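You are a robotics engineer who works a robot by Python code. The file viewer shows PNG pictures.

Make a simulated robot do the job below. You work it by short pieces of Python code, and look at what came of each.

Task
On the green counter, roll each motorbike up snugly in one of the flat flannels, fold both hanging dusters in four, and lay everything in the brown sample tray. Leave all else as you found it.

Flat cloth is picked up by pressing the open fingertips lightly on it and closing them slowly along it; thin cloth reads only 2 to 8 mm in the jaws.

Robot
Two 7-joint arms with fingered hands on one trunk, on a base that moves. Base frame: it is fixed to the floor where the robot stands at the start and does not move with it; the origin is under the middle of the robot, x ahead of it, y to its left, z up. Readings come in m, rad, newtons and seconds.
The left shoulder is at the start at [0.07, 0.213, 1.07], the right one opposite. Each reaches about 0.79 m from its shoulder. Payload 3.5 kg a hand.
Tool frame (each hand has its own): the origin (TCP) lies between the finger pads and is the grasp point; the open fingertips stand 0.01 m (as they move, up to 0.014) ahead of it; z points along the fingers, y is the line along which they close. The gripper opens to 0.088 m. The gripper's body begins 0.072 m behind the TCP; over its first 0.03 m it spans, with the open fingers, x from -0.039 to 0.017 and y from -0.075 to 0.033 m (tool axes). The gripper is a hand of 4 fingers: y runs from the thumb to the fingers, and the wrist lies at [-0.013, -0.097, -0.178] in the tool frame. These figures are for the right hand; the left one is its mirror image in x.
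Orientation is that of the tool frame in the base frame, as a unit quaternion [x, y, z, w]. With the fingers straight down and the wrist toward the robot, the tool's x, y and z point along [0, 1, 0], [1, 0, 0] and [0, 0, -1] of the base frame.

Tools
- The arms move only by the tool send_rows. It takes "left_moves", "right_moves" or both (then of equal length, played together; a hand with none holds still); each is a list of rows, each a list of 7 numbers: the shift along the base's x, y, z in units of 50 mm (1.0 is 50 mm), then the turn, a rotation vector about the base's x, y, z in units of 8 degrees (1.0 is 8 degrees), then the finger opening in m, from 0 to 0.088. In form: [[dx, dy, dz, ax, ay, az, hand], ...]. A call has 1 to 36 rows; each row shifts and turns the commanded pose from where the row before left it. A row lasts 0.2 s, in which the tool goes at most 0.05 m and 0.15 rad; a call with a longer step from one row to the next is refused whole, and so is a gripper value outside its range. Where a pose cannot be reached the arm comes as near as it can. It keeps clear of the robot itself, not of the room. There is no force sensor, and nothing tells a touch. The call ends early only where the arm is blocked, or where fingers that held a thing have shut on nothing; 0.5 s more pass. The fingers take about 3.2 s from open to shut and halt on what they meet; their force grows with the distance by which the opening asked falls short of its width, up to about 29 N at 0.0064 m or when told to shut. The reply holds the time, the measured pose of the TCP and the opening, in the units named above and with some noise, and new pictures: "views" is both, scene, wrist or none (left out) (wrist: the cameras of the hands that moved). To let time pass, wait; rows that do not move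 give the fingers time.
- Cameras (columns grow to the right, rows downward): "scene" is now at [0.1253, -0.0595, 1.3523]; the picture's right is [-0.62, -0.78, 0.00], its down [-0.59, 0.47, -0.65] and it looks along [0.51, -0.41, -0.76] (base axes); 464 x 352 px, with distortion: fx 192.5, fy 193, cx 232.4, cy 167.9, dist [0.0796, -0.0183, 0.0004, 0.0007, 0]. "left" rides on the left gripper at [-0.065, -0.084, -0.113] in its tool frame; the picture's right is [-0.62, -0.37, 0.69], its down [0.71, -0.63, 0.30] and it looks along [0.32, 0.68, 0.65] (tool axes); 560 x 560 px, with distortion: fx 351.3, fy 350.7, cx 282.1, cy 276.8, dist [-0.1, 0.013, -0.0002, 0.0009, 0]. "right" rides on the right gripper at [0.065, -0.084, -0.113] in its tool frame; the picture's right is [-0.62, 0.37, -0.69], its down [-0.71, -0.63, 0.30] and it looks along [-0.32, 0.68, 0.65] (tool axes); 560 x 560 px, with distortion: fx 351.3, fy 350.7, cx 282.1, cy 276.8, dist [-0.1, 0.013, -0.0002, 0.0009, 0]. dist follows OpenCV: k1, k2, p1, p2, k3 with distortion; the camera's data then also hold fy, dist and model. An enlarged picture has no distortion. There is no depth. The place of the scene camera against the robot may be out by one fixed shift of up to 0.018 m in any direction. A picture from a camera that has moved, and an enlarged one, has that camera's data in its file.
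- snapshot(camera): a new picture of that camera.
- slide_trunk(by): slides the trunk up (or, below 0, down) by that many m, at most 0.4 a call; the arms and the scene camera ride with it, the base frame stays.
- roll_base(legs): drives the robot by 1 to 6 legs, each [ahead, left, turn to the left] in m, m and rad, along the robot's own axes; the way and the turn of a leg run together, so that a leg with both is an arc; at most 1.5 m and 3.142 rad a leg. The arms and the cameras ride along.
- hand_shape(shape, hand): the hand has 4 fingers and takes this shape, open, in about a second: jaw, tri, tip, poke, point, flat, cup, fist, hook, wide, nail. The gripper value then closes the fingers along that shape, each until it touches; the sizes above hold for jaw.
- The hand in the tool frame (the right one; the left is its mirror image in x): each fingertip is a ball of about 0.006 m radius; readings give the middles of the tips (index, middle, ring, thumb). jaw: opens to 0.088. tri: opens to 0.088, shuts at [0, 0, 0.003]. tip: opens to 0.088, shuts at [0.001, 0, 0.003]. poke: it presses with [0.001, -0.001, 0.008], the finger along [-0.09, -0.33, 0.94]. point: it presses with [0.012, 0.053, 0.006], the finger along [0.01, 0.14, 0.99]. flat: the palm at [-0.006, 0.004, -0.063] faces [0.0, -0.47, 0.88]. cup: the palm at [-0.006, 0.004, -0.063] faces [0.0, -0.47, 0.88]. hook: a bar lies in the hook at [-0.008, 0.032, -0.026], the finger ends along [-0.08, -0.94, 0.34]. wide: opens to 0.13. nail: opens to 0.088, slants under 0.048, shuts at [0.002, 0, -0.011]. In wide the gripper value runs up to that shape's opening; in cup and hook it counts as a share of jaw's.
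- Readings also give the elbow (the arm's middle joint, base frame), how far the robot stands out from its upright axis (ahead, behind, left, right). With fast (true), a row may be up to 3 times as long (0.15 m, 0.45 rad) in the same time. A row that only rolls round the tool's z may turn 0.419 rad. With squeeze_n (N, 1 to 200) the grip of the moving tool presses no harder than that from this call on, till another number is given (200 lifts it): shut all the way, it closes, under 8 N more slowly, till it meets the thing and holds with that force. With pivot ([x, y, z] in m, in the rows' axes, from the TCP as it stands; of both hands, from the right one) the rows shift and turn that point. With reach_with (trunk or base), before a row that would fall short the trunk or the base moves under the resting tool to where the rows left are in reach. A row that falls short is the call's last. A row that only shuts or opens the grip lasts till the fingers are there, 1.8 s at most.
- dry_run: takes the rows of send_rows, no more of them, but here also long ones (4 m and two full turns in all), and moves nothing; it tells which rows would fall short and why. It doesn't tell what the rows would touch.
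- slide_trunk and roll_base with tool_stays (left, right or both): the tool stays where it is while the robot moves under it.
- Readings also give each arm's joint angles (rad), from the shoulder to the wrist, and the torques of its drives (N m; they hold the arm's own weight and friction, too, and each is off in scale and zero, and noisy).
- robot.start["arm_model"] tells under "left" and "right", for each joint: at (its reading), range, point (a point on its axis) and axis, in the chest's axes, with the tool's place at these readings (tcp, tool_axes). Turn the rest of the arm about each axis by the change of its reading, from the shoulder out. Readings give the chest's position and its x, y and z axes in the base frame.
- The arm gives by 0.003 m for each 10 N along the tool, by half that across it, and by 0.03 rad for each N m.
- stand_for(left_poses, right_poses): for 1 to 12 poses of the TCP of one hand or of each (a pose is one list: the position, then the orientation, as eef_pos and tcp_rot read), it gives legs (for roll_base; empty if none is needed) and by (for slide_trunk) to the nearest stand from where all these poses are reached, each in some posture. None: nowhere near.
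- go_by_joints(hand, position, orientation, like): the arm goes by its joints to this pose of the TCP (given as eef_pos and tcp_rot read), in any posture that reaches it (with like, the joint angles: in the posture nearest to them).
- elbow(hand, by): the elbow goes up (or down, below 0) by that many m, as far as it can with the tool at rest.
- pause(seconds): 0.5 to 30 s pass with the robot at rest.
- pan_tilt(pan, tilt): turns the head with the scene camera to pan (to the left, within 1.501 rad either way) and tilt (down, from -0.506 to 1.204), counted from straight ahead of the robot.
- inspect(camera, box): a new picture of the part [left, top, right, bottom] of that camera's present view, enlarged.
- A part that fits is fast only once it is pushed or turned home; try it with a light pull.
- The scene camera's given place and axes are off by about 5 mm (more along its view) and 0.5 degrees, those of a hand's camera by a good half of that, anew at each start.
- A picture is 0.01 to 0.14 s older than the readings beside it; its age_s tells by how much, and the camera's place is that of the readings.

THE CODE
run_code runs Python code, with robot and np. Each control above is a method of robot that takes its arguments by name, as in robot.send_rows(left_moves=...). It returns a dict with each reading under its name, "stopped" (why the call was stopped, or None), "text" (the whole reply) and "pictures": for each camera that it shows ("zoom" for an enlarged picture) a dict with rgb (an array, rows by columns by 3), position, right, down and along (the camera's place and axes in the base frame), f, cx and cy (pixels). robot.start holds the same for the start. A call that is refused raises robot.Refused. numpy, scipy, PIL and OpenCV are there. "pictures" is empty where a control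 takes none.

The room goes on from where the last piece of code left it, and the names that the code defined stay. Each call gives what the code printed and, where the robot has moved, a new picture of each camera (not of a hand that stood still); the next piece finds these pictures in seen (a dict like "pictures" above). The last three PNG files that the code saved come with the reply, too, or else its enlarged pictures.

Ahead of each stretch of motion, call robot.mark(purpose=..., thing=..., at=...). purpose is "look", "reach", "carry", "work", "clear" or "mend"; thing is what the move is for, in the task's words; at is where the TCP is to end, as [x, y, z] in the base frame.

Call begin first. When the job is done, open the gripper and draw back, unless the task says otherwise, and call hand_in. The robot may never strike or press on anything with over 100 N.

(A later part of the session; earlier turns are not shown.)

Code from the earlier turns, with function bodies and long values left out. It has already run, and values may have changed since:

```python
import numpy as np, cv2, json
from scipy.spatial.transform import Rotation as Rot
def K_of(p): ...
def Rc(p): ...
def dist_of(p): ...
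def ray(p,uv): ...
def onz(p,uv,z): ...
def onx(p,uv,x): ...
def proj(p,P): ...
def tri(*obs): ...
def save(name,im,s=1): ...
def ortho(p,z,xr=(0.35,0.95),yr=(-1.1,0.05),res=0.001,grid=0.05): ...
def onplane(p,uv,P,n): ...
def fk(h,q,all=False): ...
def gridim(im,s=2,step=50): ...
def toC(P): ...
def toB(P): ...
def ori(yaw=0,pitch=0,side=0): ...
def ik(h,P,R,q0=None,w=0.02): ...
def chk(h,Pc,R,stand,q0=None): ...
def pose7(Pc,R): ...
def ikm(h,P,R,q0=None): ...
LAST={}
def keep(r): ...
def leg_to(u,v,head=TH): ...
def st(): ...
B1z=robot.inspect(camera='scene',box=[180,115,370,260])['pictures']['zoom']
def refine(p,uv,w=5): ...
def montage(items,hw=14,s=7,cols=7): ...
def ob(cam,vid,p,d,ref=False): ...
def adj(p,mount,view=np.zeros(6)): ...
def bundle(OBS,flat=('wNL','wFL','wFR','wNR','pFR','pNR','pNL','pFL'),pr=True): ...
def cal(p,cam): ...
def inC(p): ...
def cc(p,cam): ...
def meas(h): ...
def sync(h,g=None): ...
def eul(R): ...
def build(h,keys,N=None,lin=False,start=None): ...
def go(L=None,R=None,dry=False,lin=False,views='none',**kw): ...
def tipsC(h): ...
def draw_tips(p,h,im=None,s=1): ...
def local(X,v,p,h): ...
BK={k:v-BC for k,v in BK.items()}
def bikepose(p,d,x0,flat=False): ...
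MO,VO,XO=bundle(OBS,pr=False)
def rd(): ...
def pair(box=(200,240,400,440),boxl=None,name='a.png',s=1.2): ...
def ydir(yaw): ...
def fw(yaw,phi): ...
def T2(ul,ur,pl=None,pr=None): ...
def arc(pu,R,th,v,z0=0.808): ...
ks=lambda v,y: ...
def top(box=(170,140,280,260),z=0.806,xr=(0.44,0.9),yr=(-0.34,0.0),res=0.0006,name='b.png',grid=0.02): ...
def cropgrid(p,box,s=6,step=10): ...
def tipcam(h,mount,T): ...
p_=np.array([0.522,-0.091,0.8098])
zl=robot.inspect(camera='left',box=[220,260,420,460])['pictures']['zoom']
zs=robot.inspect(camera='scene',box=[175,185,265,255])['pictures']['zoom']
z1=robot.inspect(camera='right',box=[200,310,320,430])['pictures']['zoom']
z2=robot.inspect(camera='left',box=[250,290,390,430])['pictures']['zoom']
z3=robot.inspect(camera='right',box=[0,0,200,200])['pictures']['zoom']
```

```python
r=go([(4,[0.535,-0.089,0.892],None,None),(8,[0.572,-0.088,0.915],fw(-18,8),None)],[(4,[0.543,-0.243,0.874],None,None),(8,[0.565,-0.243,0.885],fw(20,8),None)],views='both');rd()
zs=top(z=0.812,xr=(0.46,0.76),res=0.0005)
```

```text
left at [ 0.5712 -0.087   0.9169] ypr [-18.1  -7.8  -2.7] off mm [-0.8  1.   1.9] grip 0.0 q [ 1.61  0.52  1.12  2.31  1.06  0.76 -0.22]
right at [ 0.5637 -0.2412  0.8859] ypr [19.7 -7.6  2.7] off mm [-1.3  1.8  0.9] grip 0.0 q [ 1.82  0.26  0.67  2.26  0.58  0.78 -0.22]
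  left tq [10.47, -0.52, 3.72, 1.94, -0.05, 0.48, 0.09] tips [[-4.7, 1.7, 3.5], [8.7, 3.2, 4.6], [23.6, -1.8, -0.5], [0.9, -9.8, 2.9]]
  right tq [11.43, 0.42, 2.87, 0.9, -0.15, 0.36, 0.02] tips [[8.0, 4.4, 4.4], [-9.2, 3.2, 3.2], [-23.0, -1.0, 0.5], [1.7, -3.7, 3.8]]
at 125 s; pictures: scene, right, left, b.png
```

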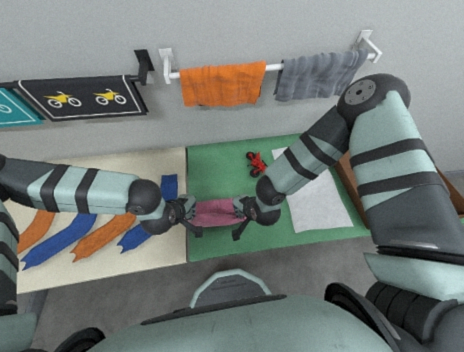

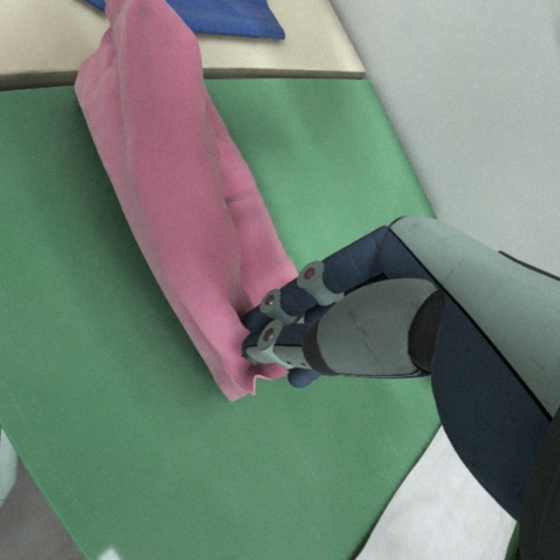

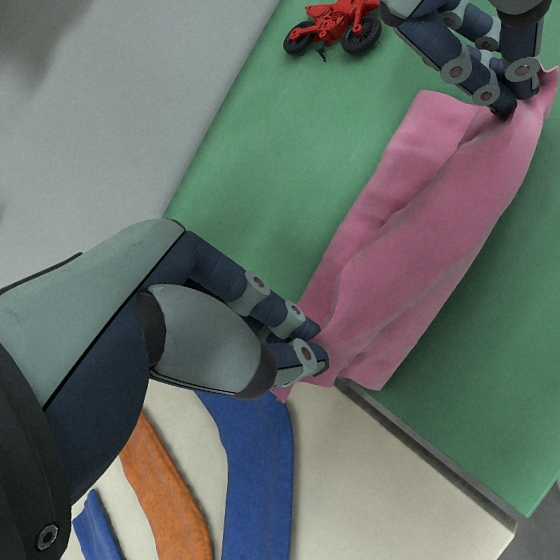

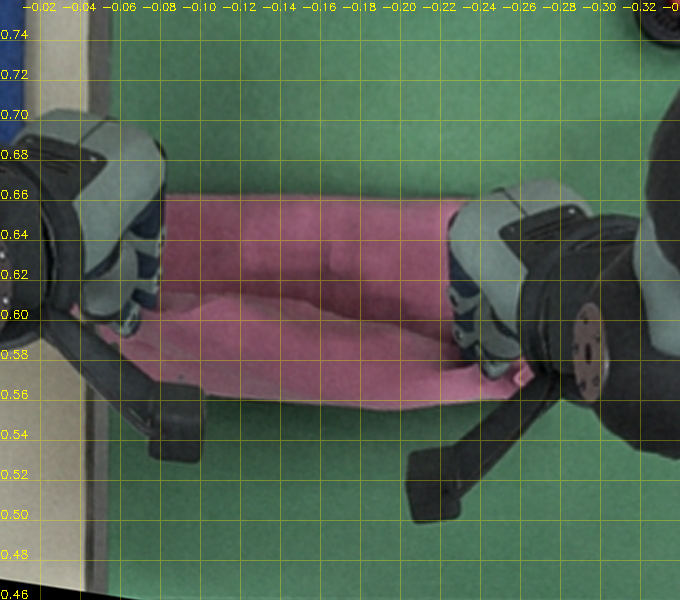

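```python
Lk=[(4,[0.61,-0.089,0.905],(-18,3,0),None),(8,[0.645,-0.089,0.875],(-18,8,0),None),(12,[0.662,-0.089,0.843],(-18,10,0),None)]
Rk=[(4,[0.594,-0.244,0.882],(20,3,0),None),(8,[0.619,-0.245,0.866],(20,8,0),None),(12,[0.631,-0.245,0.846],(20,10,0),None)]
r=go(Lk,Rk,views='both');rd()
zs=top(z=0.82,xr=(0.50,0.76),res=0.0005)
```

```text
left at [ 0.6616 -0.087   0.8434] ypr [-17.9  10.   -0.1] off mm [-0.4  2.   0.4] grip 0.0 q [ 1.44  0.54  0.78  1.96 -0.02  0.99 -1.13]
right at [ 0.6292 -0.2435  0.8467] ypr [20.1  9.9 -0.3] off mm [-1.8  1.5  0.7] grip 0.0 q [ 1.69  0.17  0.35  2.06 -0.14  1.08 -0.72]
  left tq [11.81, 1.36, 3.29, 1.69, -0.65, 0.55, -0.06] tips [[-4.7, 1.7, 3.5], [8.7, 3.2, 4.6], [23.6, -1.8, -0.5], [0.9, -9.8, 2.9]]
  right tq [12.63, 0.68, 1.42, 0.9, -0.31, 0.42, -0.07] tips [[8.0, 4.4, 4.4], [-8.4, 1.9, 3.4], [-23.0, -1.0, 0.5], [1.7, -3.7, 3.8]]
at 128 s; pictures: scene, right, left, b.png
```

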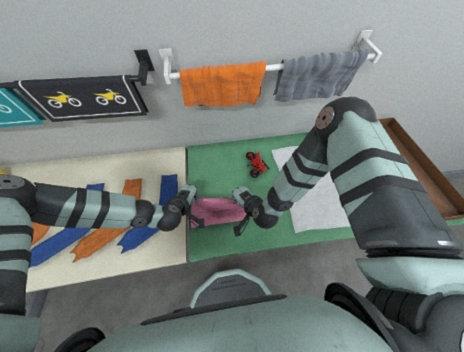

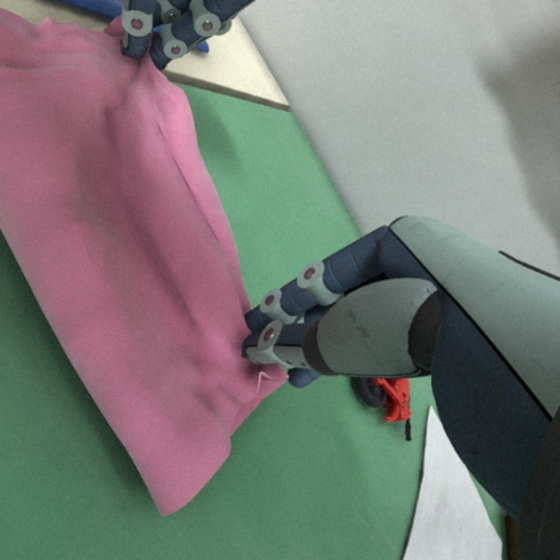

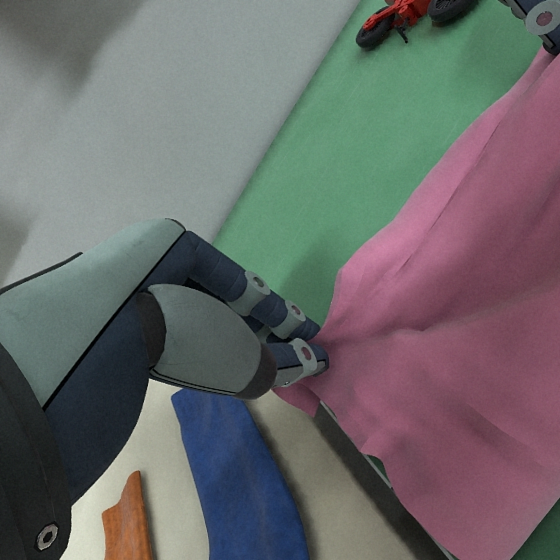

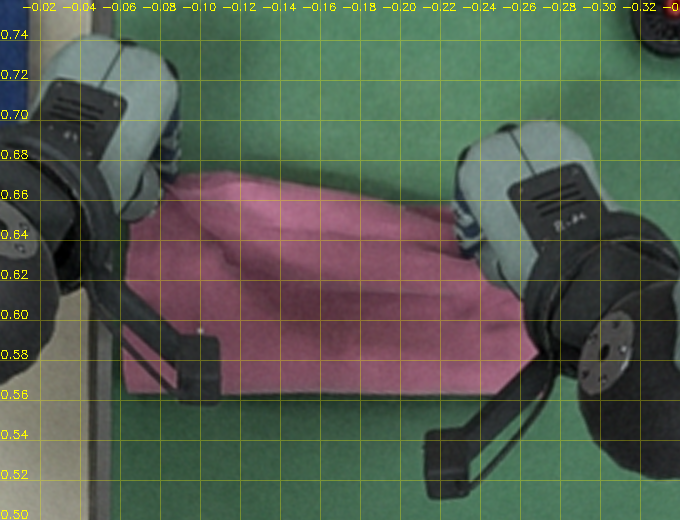

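```python
z2=robot.inspect(camera='left',box=[300,20,559,340])['pictures']['zoom']
z3=robot.inspect(camera='right',box=[90,30,330,440])['pictures']['zoom']
zs=robot.inspect(camera='scene',box=[182,185,258,240])['pictures']['zoom']
save('a.png',np.hstack([z2['rgb'],z3['rgb']]),1.2);save('b.png',zs['rgb'],2)
```

```text
at 128 s; pictures: a.png, b.png
```

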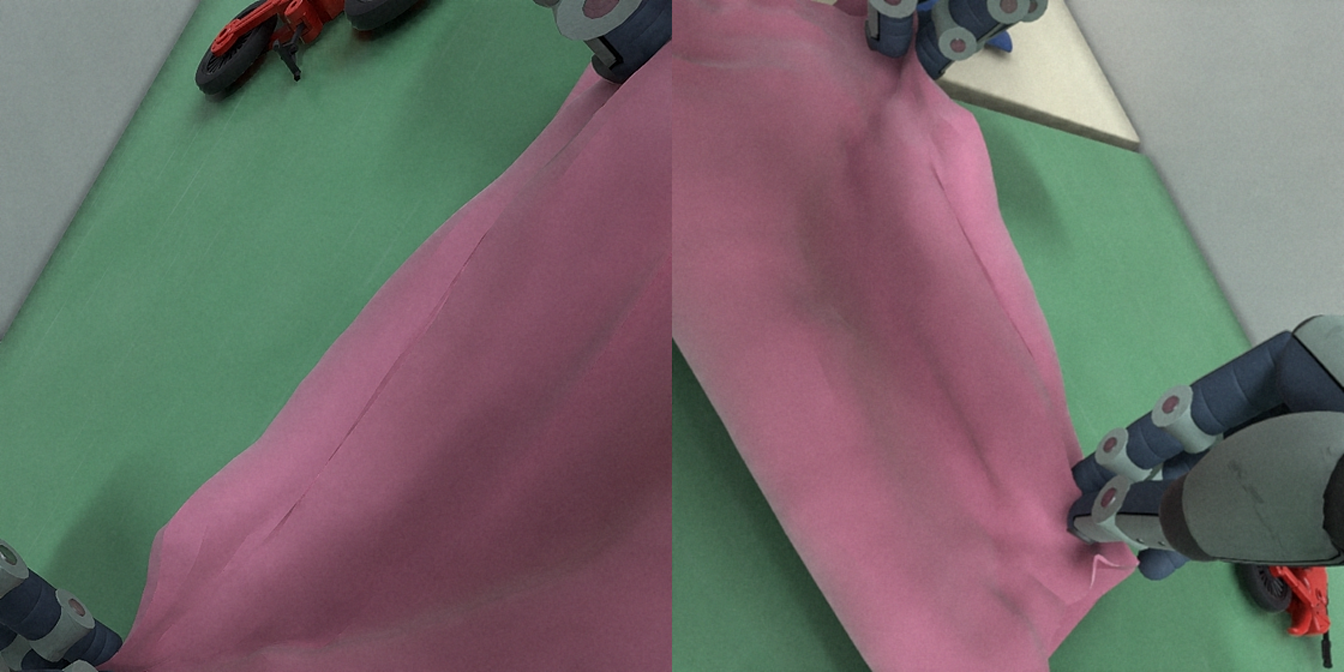

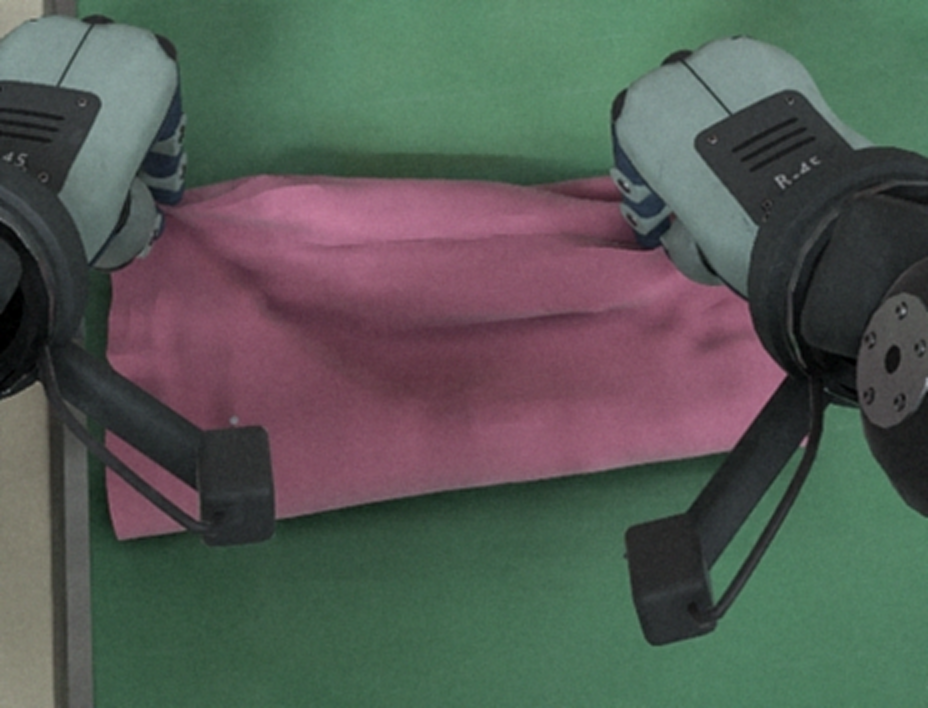

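```python
r=go([(4,[0.673,-0.089,0.838],None,None)],[(4,[0.647,-0.246,0.845],None,None)],views='none')
zs=top(z=0.82,xr=(0.50,0.76),res=0.0006,name='a.png')
robot.mark(purpose='clear',thing='pink flannel',at=list(toB([0.66,-0.245,0.845])))
r=go([(5,[0.684,-0.092,0.836],None,0.026),(6,None,None,None)],[(5,[0.659,-0.243,0.843],None,0.026),(6,None,None,None)],lin=True,views='wrist');rd()
zs=top(z=0.82,xr=(0.50,0.76),res=0.0006)
```

```text
left at [ 0.6731 -0.0871  0.8386] ypr [-17.8   9.9  -0. ] off mm [0.1 1.9 0.6] grip 0.0 q [ 1.43  0.53  0.79  1.92 -0.    0.95 -1.11]
right at [ 0.6462 -0.2456  0.8461] ypr [20.1  9.9 -0.3] off mm [-0.8  0.4  1.1] grip 0.0 q [ 1.7   0.18  0.36  2.02 -0.12  1.02 -0.71]
left at [ 0.6836 -0.0895  0.8363] ypr [-17.8   9.9  -0. ] off mm [-0.4  2.5  0.3] grip 0.0264 q [ 1.42  0.51  0.81  1.88  0.03  0.92 -1.09]
right at [ 0.657  -0.2423  0.8435] ypr [20.1  9.9 -0.3] off mm [-2.   0.7  0.5] grip 0.0249 q [ 1.69  0.18  0.38  1.97 -0.08  0.98 -0.69]
  left tq [11.26, -0.13, 4.03, 2.11, -0.79, 0.31, 0.08] tips [[-4.8, 19.9, 3.1], [9.7, 17.9, 3.2], [23.8, 18.5, -0.1], [-0.1, -19.7, 2.4]]
  right tq [13.39, 0.68, 2.65, 0.86, -0.51, 0.26, 0.07] tips [[4.7, 19.0, 2.9], [-8.9, 19.1, 3.2], [-22.9, 18.6, 0.5], [0.2, -19.9, 2.3]]
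at 131 s; pictures: scene, right, left, a.png, b.png
```

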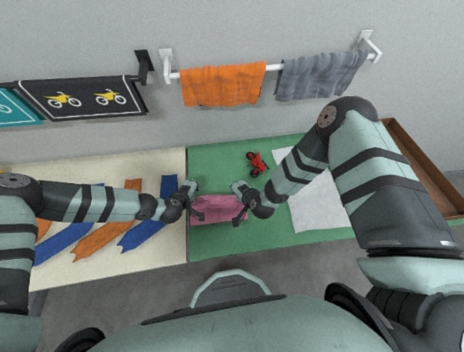

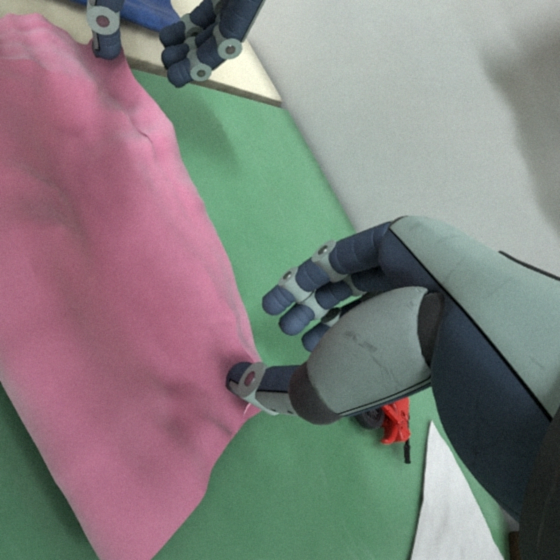

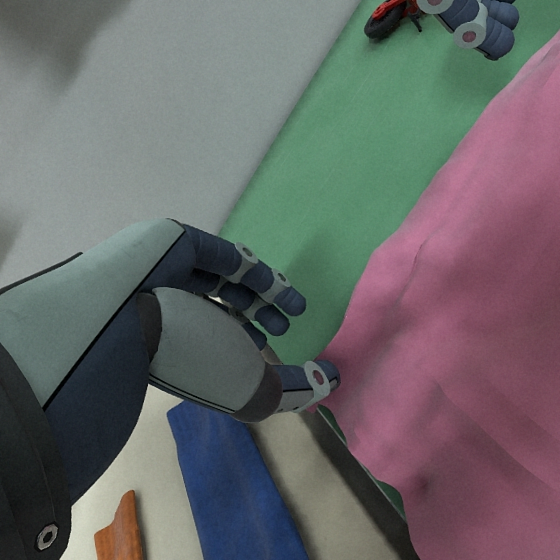

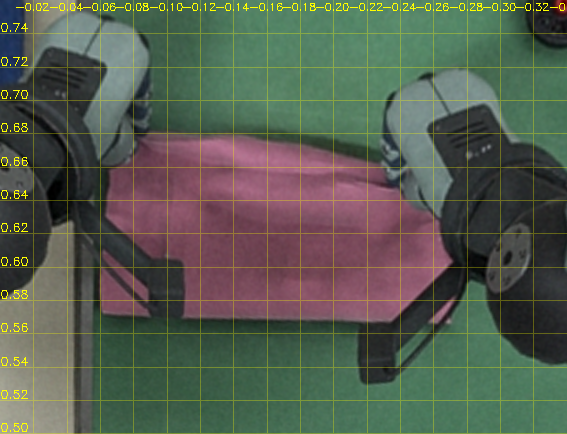

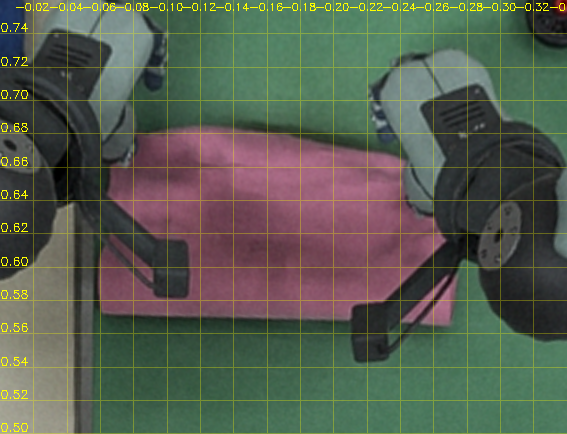

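```python
st()
for k in ['r engine hole','r tank hole','r stand pivot','r bar rear','r bar front','r front hub','r rear hub','wFL','wFR','wNL','wNR']: print(k,toC(XO[k]))
Lk=[(3,[0.69,-0.092,0.845],None,None),(8,[0.70,-0.09,0.89],(-20,0,0),None)]
for side in (0,-10,10):
    Rk=[(2,[0.664,-0.244,0.838],None,None),(6,[0.695,-0.244,0.836],(20,6,0),None),(11,[0.73,-0.27,0.875],(42,0,0),0.108),(22,[0.80,-0.358,0.855],(90,0,side),None),(27,[0.80,-0.358,0.812],None,None)]
    print(side,np.round(ori(90,0,side)[:,2],2));go(Lk,Rk,dry=True)
```

```text
left C [ 0.6836 -0.0895  0.8363] yaw/side/pitch [-17.8  -0.    9.9] grip 0.0264 q [ 1.42  0.51  0.81  1.88  0.03  0.92 -1.09] elb [0.54 0.17 1.2 ]
right C [ 0.657  -0.2423  0.8435] yaw/side/pitch [20.1 -0.3  9.9] grip 0.0249 q [ 1.69  0.18  0.38  1.97 -0.08  0.98 -0.69] elb [ 0.57 -0.42  1.27]
t 130.8 chest [ 0.2166 -0.1648  1.2604] base [0.1966, -0.1859, -0.101] out [0.52, 0.26, 0.42, 0.32]
r engine hole [ 0.809  -0.3493  0.8178]
r tank hole [ 0.7868 -0.3761  0.8182]
r stand pivot [ 0.8085 -0.3378  0.8159]
r bar rear [ 0.8211 -0.3894  0.8096]
r bar front [ 0.7683 -0.4089  0.8099]
r front hub [ 0.7604 -0.3405  0.8178]
r rear hub [ 0.8535 -0.341   0.8188]
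wFL [ 0.8733 -0.445   0.8049]
wFR [ 0.8708 -0.6585  0.8052]
wNL [ 0.4939 -0.4327  0.8051]
wNR [ 0.4911 -0.6445  0.8051]
0 [ 0.  0. -1.]
left max step 0.013 m 0.053 rad
right max step 0.015 m 0.103 rad
right hand would fall short: row 26 (row 26: the arm is stretched; short by 0.009 m and 0.0 rad; the last pose is in reach with the trunk moved by -0.15 m; with reach_with the robot looks for a place from which the rows are in reach)
left fingertips at the last pose, as now bent (base frame): [[0.703, -0.167, 0.888], [0.709, -0.155, 0.888], [0.715, -0.142, 0.891], [0.67, -0.146, 0.889]]
right fingertips at the last pose, as now bent (base frame): [[0.757, -0.413, 0.81], [0.771, -0.414, 0.81], [0.785, -0.415, 0.813], [0.759, -0.452, 0.81]]
-10 [ 0.17 -0.   -0.98]
left max step 0.013 m 0.053 rad
right max step 0.015 m 0.103 rad
every row is in reach
left fingertips at the last pose, as now bent (base frame): [[0.703, -0.167, 0.888], [0.709, -0.155, 0.888], [0.715, -0.142, 0.891], [0.67, -0.146, 0.889]]
right fingertips at the last pose, as now bent (base frame): [[0.758, -0.413, 0.809], [0.772, -0.414, 0.812], [0.785, -0.415, 0.817], [0.759, -0.452, 0.81]]
10 [-0.17  0.   -0.98]
left max step 0.013 m 0.053 rad
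right max step 0.015 m 0.103 rad
right hand would fall short: row 20, 21, 22, 23, 24, 25, 26 (row 20: the arm is stretched; short by 0.003 m and 0.017 rad; the last pose is in reach with the trunk moved by -0.1 m; with reach_with the robot looks for a place from which the rows are in reach)
left fingertips at the last pose, as now bent (base frame): [[0.703, -0.167, 0.888], [0.709, -0.155, 0.888], [0.715, -0.142, 0.891], [0.67, -0.146, 0.889]]
right fingertips at the last pose, as now bent (base frame): [[0.757, -0.413, 0.811], [0.771, -0.414, 0.808], [0.785, -0.415, 0.809], [0.758, -0.452, 0.81]]
at 131 s; pictures: scene
```

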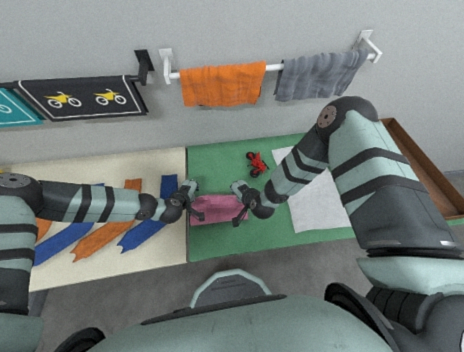

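```python
robot.mark(purpose='reach',thing='red motorbike',at=list(toB([0.801,-0.358,0.812])))
Rk=[(2,[0.664,-0.244,0.838],None,None),(6,[0.695,-0.244,0.836],(20,6,0),None),(11,[0.73,-0.27,0.872],(42,1,-3),0.108),(22,[0.797,-0.358,0.853],(90,1.5,-9.5),None)]
r=go(Lk,Rk,views='both');rd()
z2=robot.inspect(camera='right',box=[80,215,330,465])['pictures']['zoom'];save('a.png',gridim(z2['rgb'],1.5))
zs=top(box=(175,140,285,240),z=0.82,xr=(0.52,0.9),yr=(-0.44,-0.02),res=0.0006)
```

```text
left at [ 0.6998 -0.0881  0.8906] ypr [-20.2  -0.    0. ] off mm [-0.2  1.9  0.6] grip 0.0264 q [ 1.57  0.54  1.05  1.88  0.61  0.66 -0.8 ]
right at [ 0.7963 -0.3566  0.8545] ypr [89.7  1.7 -9.4] off mm [-0.7  1.4  1.5] grip 0.108 q [ 1.52  0.32  0.19  0.82 -0.68 -0.66 -1.52]
  left tq [12.55, -0.19, 4.79, 1.28, -0.59, 0.38, 0.07] tips [[-4.8, 19.9, 3.1], [9.7, 17.9, 3.2], [23.8, 18.5, -0.1], [0.5, -18.6, 1.7]]
  right tq [16.86, -0.06, 1.27, -3.15, -0.76, 0.16, 0.05] tips [[5.6, 58.9, -4.0], [-9.2, 60.2, -2.0], [-22.8, 61.3, -6.2], [0.4, -60.5, -4.6]]
at 136 s; pictures: scene, right, left, a.png, b.png
```

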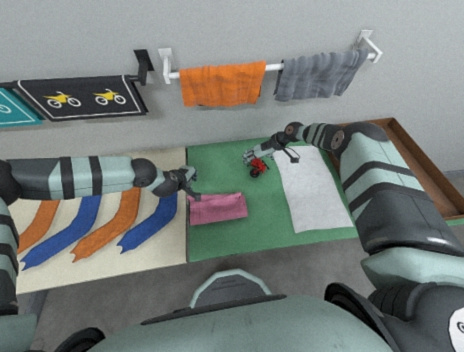

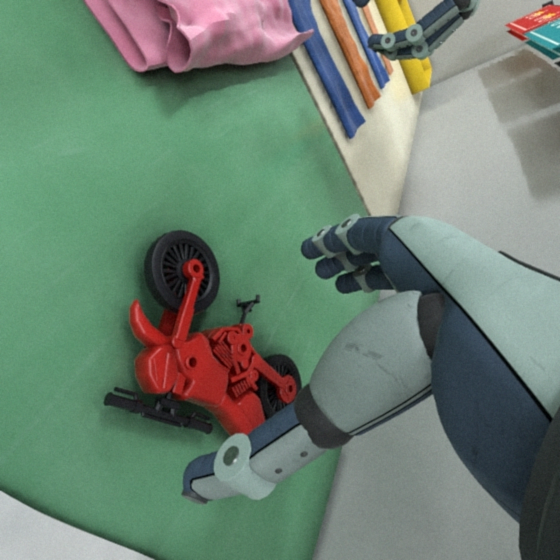

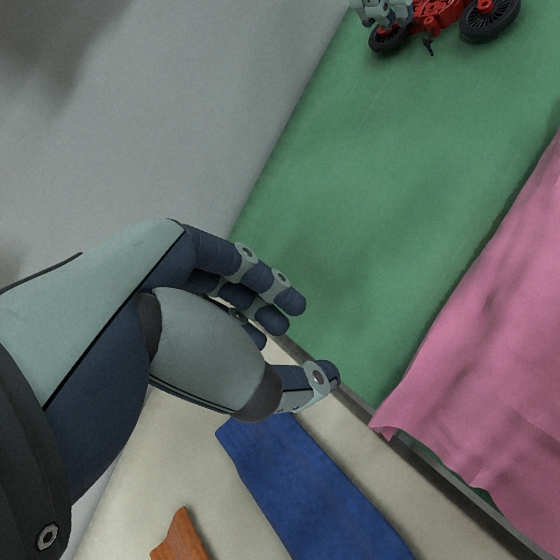

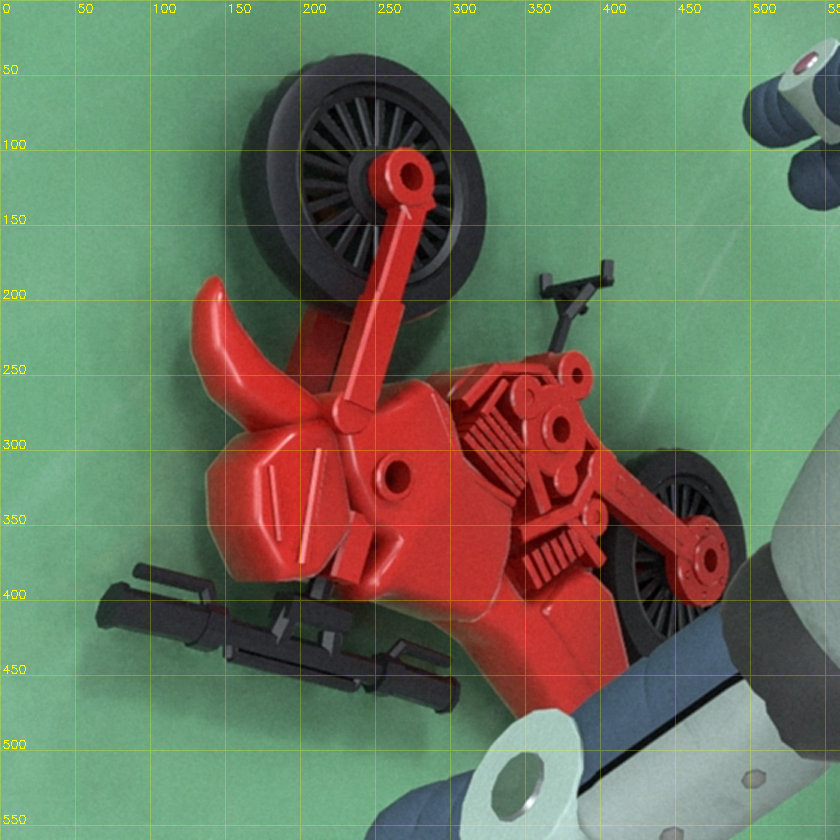

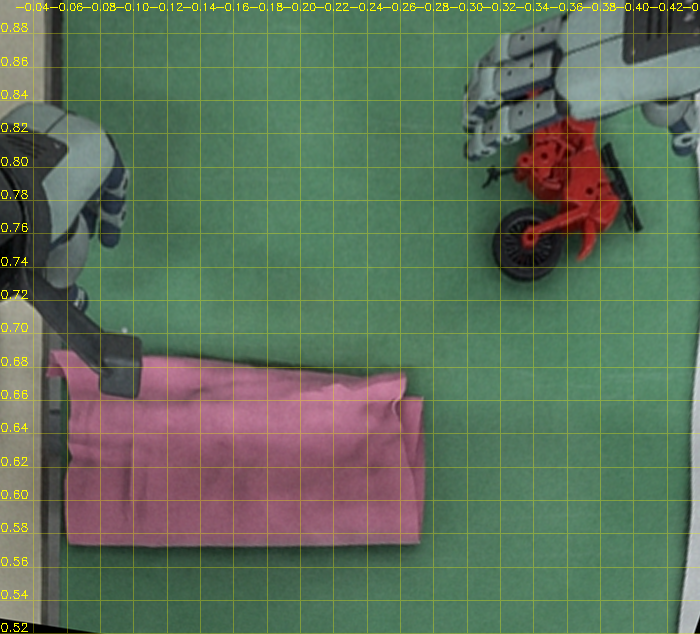

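```python
x,e=bikepose(cc(z2,'right'),{'front hub':(274,117.5),'tank hole':(265,318),'engine hole':(374,286),'stand pivot':(384.5,250.5),'rear hub':(473.5,373),'stand a':(405,178),'stand b':(363.5,187),'bar front':(68,404),'bar rear':(302,463)},[0.807,-0.363,0.81,0],flat=True)
print(x[:3],np.degrees(x[3:]),e);R_=Rot.from_euler('ZXY',x[3:]).as_matrix()
for k in ['stand a','stand b','bar front','bar rear']: print(k,BK[k]@R_.T+x[:3])
z=robot.inspect(camera='right',box=[70,0,330,130])['pictures']['zoom'];save('a.png',z['rgb'][:300],1.8)
```

```text
[ 0.809  -0.3597  0.8147] [ 0.0935 -0.0751 -0.2024] 1.0852282134024231
stand a [ 0.8025 -0.3121  0.8219]
stand b [ 0.8025 -0.3121  0.8055]
bar front [ 0.7707 -0.4058  0.8146]
bar rear [ 0.8226 -0.3858  0.8149]
at 136 s; pictures: a.png
```

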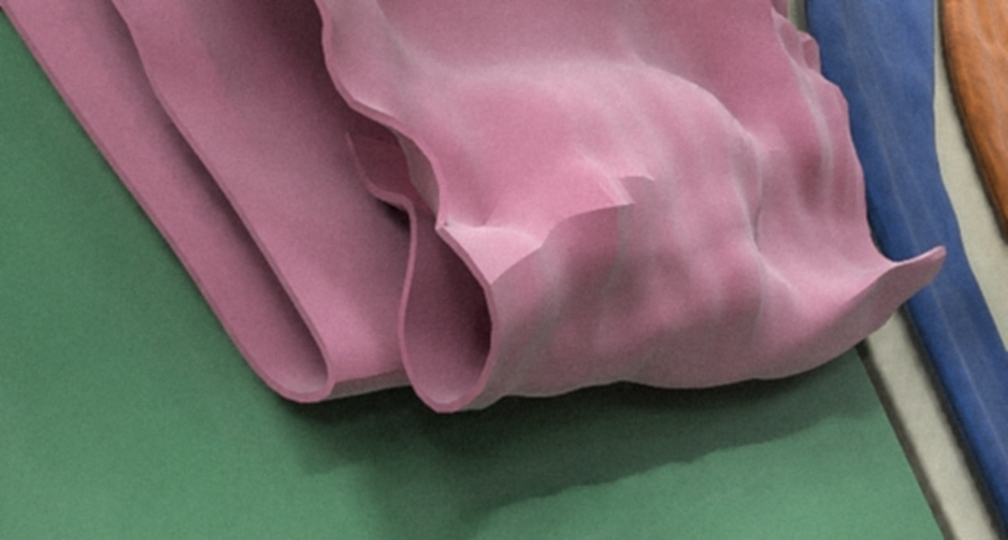

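```python
r=go(R=[(5,[0.802,-0.3555,0.8125],(90,2,-9.5),0.102),(6,None,None,0.0)],views='wrist',squeeze_n=6);rd()
z=robot.inspect(camera='right',box=[110,195,420,540])['pictures']['zoom'];save('a.png',gridim(z['rgb'],1.5))
```

```text
right at [ 0.8012 -0.3548  0.8139] ypr [90.2  1.8 -9.4] off mm [-0.8  0.7  1.4] grip 0.0564 q [ 1.27  0.3   0.37  0.49 -0.62 -0.82 -1.55]
  left tq [12.72, -0.07, 4.68, 1.47, -0.59, 0.37, 0.04] tips [[-4.8, 19.9, 3.1], [9.7, 17.9, 3.2], [23.8, 18.5, -0.1], [0.5, -18.6, 1.7]]
  right tq [14.46, 0.5, 1.22, -3.52, -0.47, 0.0, -0.03] tips [[5.1, 18.5, 3.2], [-9.9, 26.4, 3.3], [-22.9, 19.7, 0.5], [-1.1, -45.9, 1.8]]
at 141 s; pictures: scene, right, a.png
```

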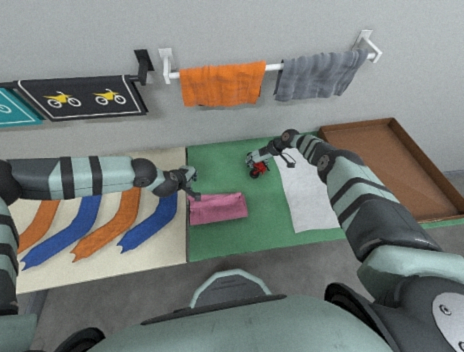

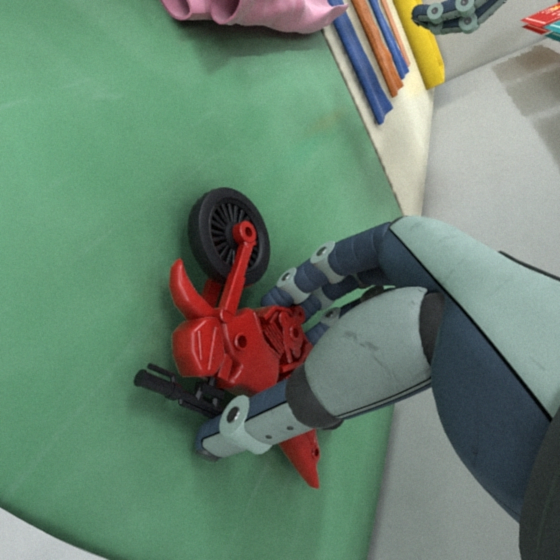

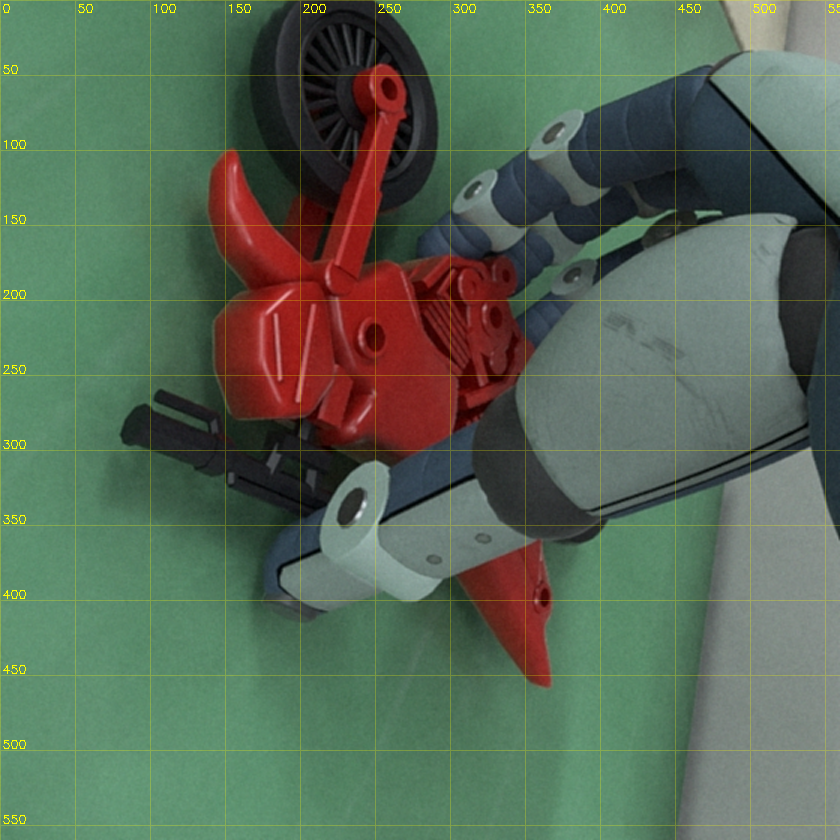

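```python
x,e=bikepose(cc(z,'right'),{'front hub':(259,58),'tank hole':(249,225),'engine hole':(330,210),'stand pivot':(338,184),'tail hole':(362,398),'tail tip':(365,456),'fender tip':(155,101),'bar front':(85,283)},[0.807,-0.363,0.81,0])
print(x[:3],np.degrees(x[3:]),e)
pT,RT=meas('right');RB=Rot.from_euler('ZXY',x[3:]).as_matrix()
RBt=Rot.from_euler('z',-96,degrees=True).as_matrix();dR=RBt@RB.T
pT2=np.array([0.7205,-0.548,x[2]+0.004])+dR@(pT-x[:3]);print(pT2,eul(dR@RT))
save('b.png',ortho(cc(B1z,'scene'),0.804,xr=(0.44,0.92),yr=(-0.76,-0.38),res=0.0007,grid=0.02))
```

```text
[ 0.8039 -0.3604  0.8138] [-2.9697  1.561   0.0569] 1.1113241809456842
[ 0.7262 -0.5456  0.8177] [-2.5959  0.2376 -9.4114]
at 141 s; pictures: b.png
```

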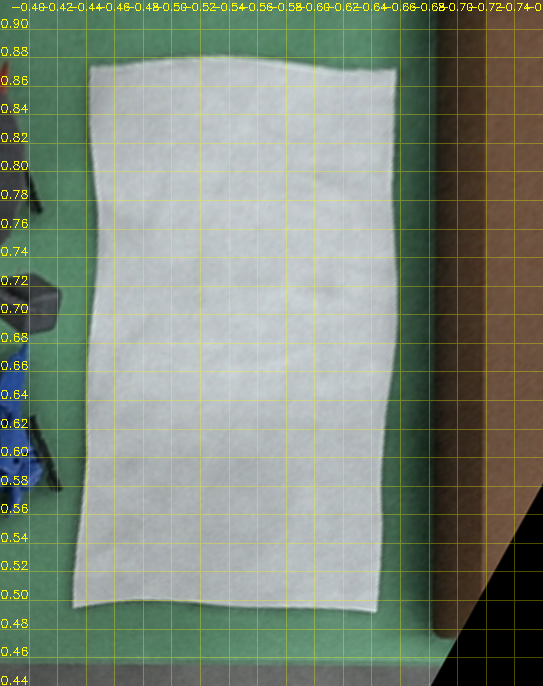

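```python
robot.mark(purpose='carry',thing='red motorbike',at=list(toB([0.726,-0.549,0.819])))
Rk=[(3,[0.799,-0.358,0.842],(88,2,-9.5),None),(11,[0.765,-0.46,0.862],(43,1,-9.5),None),(19,[0.727,-0.547,0.838],(-2,0.5,-9.4),None),(22,[0.7265,-0.549,0.8185],(-2.6,0.5,-9.4),None)]
go(None,Rk,dry=True)
r=go(None,Rk,views='wrist');rd()
z=robot.inspect(camera='right',box=[110,175,420,520])['pictures']['zoom'];save('a.png',gridim(z['rgb'],1.5))
```

```text
right max step 0.017 m 0.129 rad
every row is in reach
right fingertips at the last pose, as now bent (base frame): [[0.688, -0.612, 0.816], [0.694, -0.629, 0.818], [0.685, -0.64, 0.823], [0.623, -0.61, 0.817]]
right at [ 0.7248 -0.5484  0.8198] ypr [-2.4  0.5 -9.6] off mm [-1.7  0.6  1.3] grip 0.0546 q [ 1.75  0.62  0.15  1.58 -0.01  0.49 -0.7 ]
  left tq [12.63, 0.05, 4.68, 1.46, -0.6, 0.41, 0.05] tips [[-4.8, 19.9, 3.1], [9.7, 17.9, 3.2], [23.8, 18.5, -0.1], [0.5, -18.6, 1.7]]
  right tq [13.27, -1.62, 1.55, -1.68, -0.52, 0.46, 0.0] tips [[5.1, 18.5, 4.3], [-8.3, 26.7, 3.3], [-22.5, 18.7, 0.1], [-0.6, -47.0, 1.7]]
at 146 s; pictures: scene, right, a.png
```

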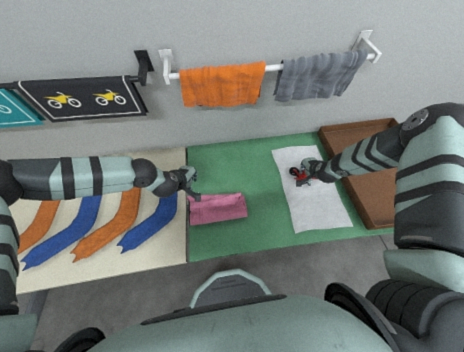

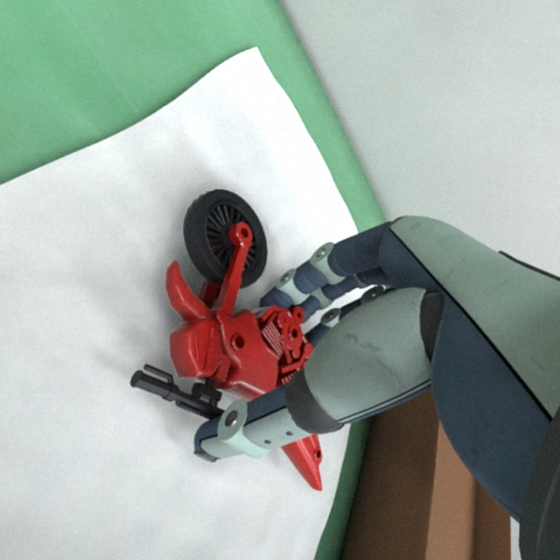

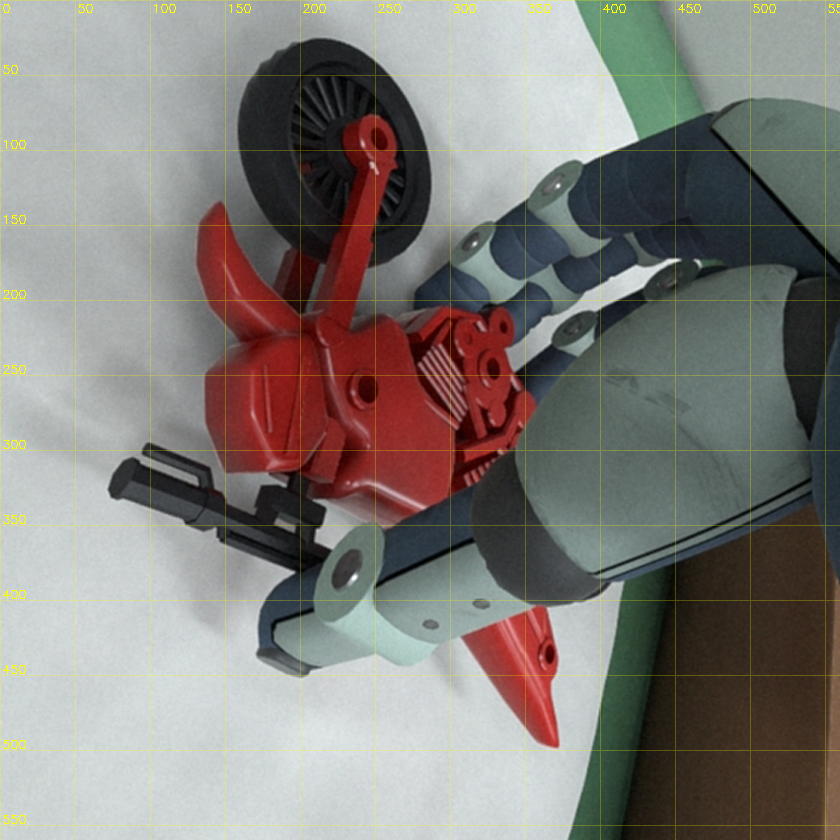

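```python
r=go(None,[(1,[0.7265,-0.549,0.8168],None,None)])
robot.mark(purpose='clear',thing='red motorbike',at=list(toB([0.7265,-0.549,0.86])))
r=go(None,[(1,None,None,0.098)],views='none');print(LAST['right_fingertips'])
robot.mark(purpose='mend',thing='pink flannel',at=list(toB([0.683,-0.24,0.824])))
Rk=[(4,[0.726,-0.545,0.86],(-2,0.5,-8),0.098),(16,[0.70,-0.30,0.875],fw(17,22),0.031),(21,[0.688,-0.243,0.852],fw(20,30),None)]
Lk=[(10,None,None,0.031),(21,[0.695,-0.10,0.852],fw(-20,30),None)]
go(Lk,Rk,dry=True)
r=go(Lk,Rk,views='both');rd()
```

```text
right at [ 0.7248 -0.5486  0.8179] ypr [-2.4  0.5 -9.6] off mm [-1.7  0.4  1.1] grip 0.0546 q [ 1.74  0.62  0.15  1.57 -0.01  0.48 -0.7 ]
right at [ 0.7247 -0.5486  0.818 ] ypr [-2.4  0.5 -9.6] off mm [-1.8  0.4  1.2] grip 0.105 q [ 1.74  0.62  0.15  1.57 -0.01  0.49 -0.7 ]
[[0.0051, 0.0513, 0.0021], [-0.0108, 0.0547, 0.001], [-0.023, 0.0545, -0.0019], [-0.0001, -0.0638, -0.0065]]
left max step 0.005 m 0.071 rad
right max step 0.027 m 0.060 rad
every row is in reach
left fingertips at the last pose, as now bent (base frame): [[0.693, -0.176, 0.842], [0.699, -0.164, 0.84], [0.705, -0.151, 0.84], [0.666, -0.156, 0.86]]
right fingertips at the last pose, as now bent (base frame): [[0.702, -0.289, 0.829], [0.709, -0.302, 0.826], [0.712, -0.315, 0.825], [0.61, -0.324, 0.888]]
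left at [ 0.695  -0.0973  0.852 ] ypr [-17.7 -28.3 -10. ] off mm [0.  2.7 0. ] grip 0.0309 q [ 1.51  0.32  1.08  1.35  0.83 -0.06 -0.79]
right at [ 0.6872 -0.242   0.8527] ypr [ 17.4 -28.6   9.8] off mm [-0.8  1.   0.7] grip 0.0321 q [ 1.77  0.11  0.5   1.47  0.31 -0.22 -0.4 ]
  left tq [14.68, 0.19, 4.3, 0.29, -0.36, 0.09, 0.03] tips [[-4.7, 21.3, 2.7], [8.6, 20.4, 3.1], [22.6, 21.3, 0.0], [-0.4, -22.4, 0.9]]
  right tq [16.08, 0.68, 2.64, -1.74, -0.4, 0.12, -0.04] tips [[5.3, 22.0, 3.4], [-8.7, 22.0, 3.1], [-22.9, 21.8, -0.5], [0.3, -21.7, 1.7]]
at 154 s; pictures: scene, right, left
```

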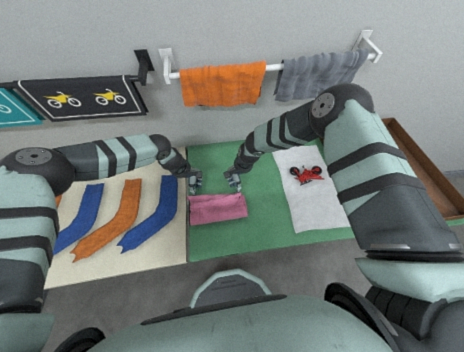

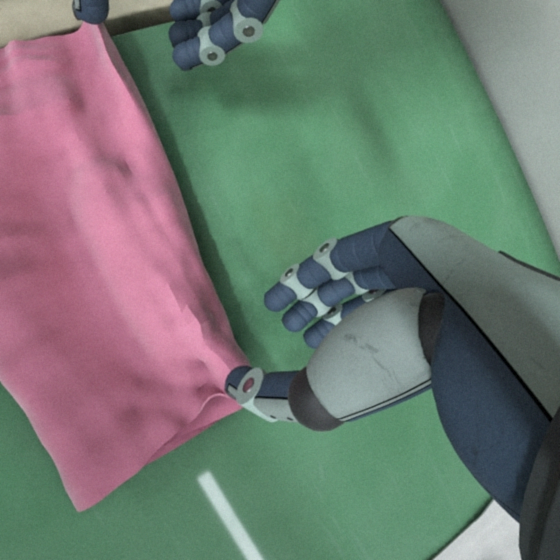

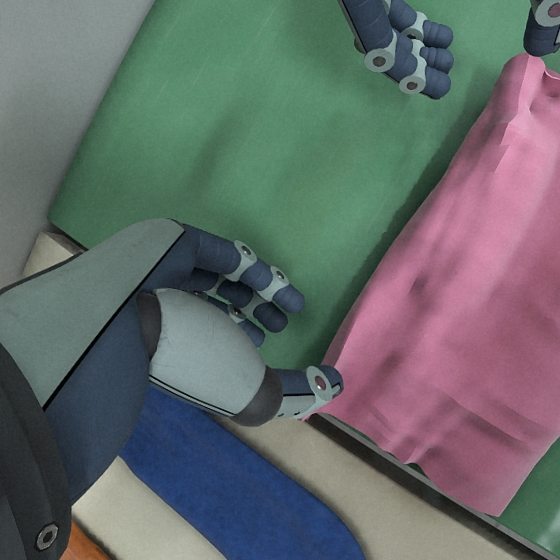

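```python
r=go([(5,[0.690,-0.10,0.821],None,None)],[(5,[0.682,-0.237,0.8238],None,None)],views='none');rd()
zl,zr=pair((150,230,380,460))
```

```text
left at [ 0.6898 -0.0974  0.8212] ypr [-17.7 -28.4 -10.1] off mm [-0.2  2.6  0.2] grip 0.0309 q [ 1.44  0.3   1.05  1.3   0.77 -0.05 -0.81]
right at [ 0.6809 -0.2364  0.8243] ypr [ 17.4 -28.6   9.8] off mm [-1.1  0.6  0.5] grip 0.0321 q [ 1.7   0.08  0.49  1.42  0.29 -0.19 -0.4 ]
  left tq [14.19, 0.26, 4.07, 0.5, -0.42, 0.13, 0.02] tips [[-4.7, 21.3, 2.7], [8.6, 20.4, 3.1], [22.6, 21.3, 0.0], [-0.4, -22.4, 0.9]]
  right tq [15.9, 0.35, 2.58, -1.69, -0.39, 0.1, 0.03] tips [[5.3, 22.0, 3.4], [-8.7, 22.0, 3.1], [-22.9, 21.8, -0.5], [0.3, -21.7, 1.7]]
at 155 s; pictures: scene, right, left, a.png
```

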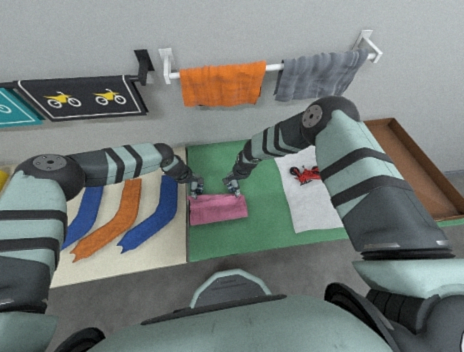

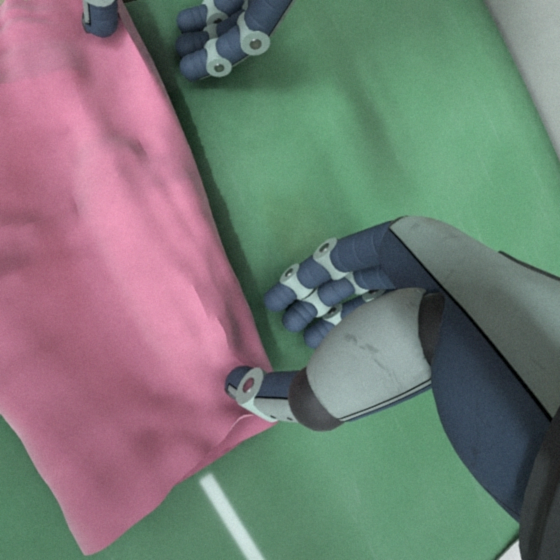

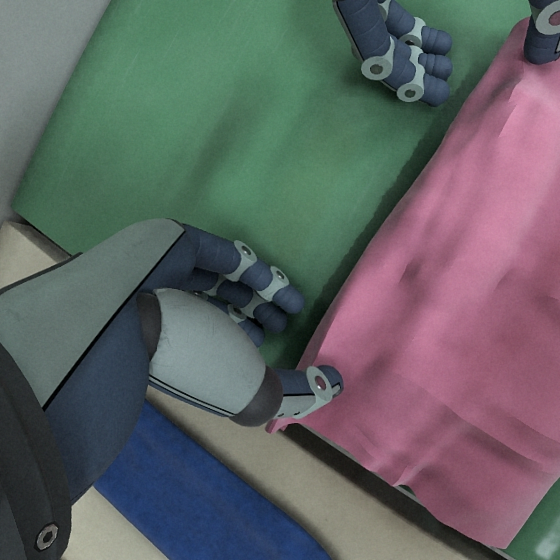

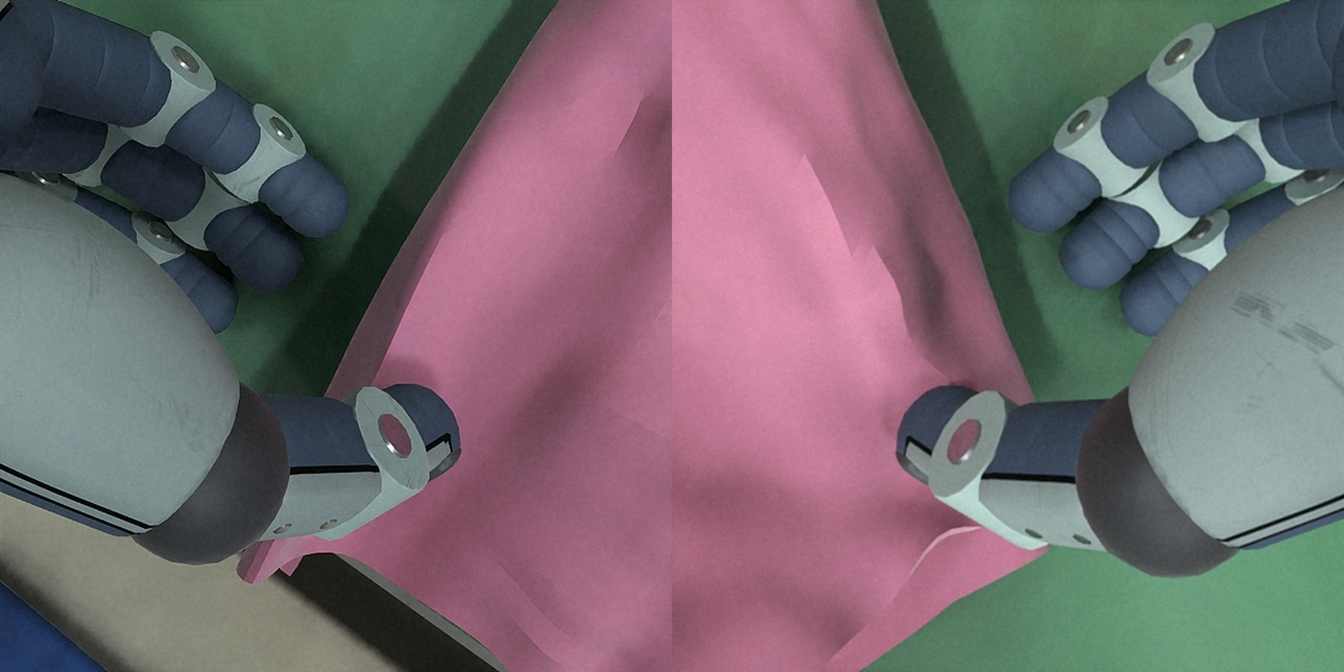

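```python
r=go([(6,[0.679,-0.099,0.816],None,0.0),(9,None,None,None)],[(6,[0.672,-0.238,0.8188],None,0.0),(9,None,None,None)],lin=True,squeeze_n=9);rd()
zl,zr=pair((150,230,380,460),s=1)
r=go([(6,[0.682,-0.099,0.853],fw(-20,14),None)],[(6,[0.675,-0.239,0.856],fw(20,14),None)],views='both');rd()
```

```text
left at [ 0.6794 -0.0971  0.8168] ypr [-17.7 -28.4 -10.1] off mm [0.4 1.9 0.8] grip 0.0 q [ 1.42  0.32  1.08  1.34  0.78 -0.   -0.82]
right at [ 0.6706 -0.2381  0.8202] ypr [ 17.4 -28.6   9.8] off mm [-1.4 -0.1  1.4] grip 0.0 q [ 1.69  0.09  0.49  1.46  0.29 -0.15 -0.4 ]
  left tq [14.13, -0.2, 4.02, 0.72, -0.36, 0.05, 0.02] tips [[-7.0, 3.7, 4.1], [10.0, 0.3, 4.4], [23.3, -2.1, 0.7], [-0.6, -9.1, 3.6]]
  right tq [15.22, -0.06, 2.68, -1.65, -0.33, 0.02, 0.02] tips [[6.4, 1.2, 3.3], [-9.0, -1.9, 4.0], [-23.1, -0.8, 0.6], [-0.2, -5.6, 2.2]]
left at [ 0.6822 -0.0974  0.8538] ypr [-19.6 -13.2  -4.9] off mm [0.2 1.6 0.8] grip 0.0 q [ 1.51  0.44  1.06  1.7   0.7   0.39 -0.75]
right at [ 0.6734 -0.2384  0.8573] ypr [ 19.5 -13.    4.6] off mm [-1.6  0.6  1.3] grip 0.0 q [ 1.84  0.13  0.48  1.78  0.27  0.28 -0.38]
  left tq [13.56, -0.52, 4.68, 1.29, -0.42, 0.16, 0.07] tips [[-7.0, 3.7, 4.1], [10.0, 0.3, 4.4], [23.3, -2.1, 0.7], [-1.7, -9.0, 4.5]]
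  right tq [13.77, -0.09, 2.85, -1.22, -0.41, 0.16, 0.04] tips [[6.1, 2.0, 3.5], [-9.4, 1.0, 3.6], [-22.7, 2.1, -0.4], [-1.1, -4.4, 3.3]]
at 161 s; pictures: scene, right, left, a.png
```

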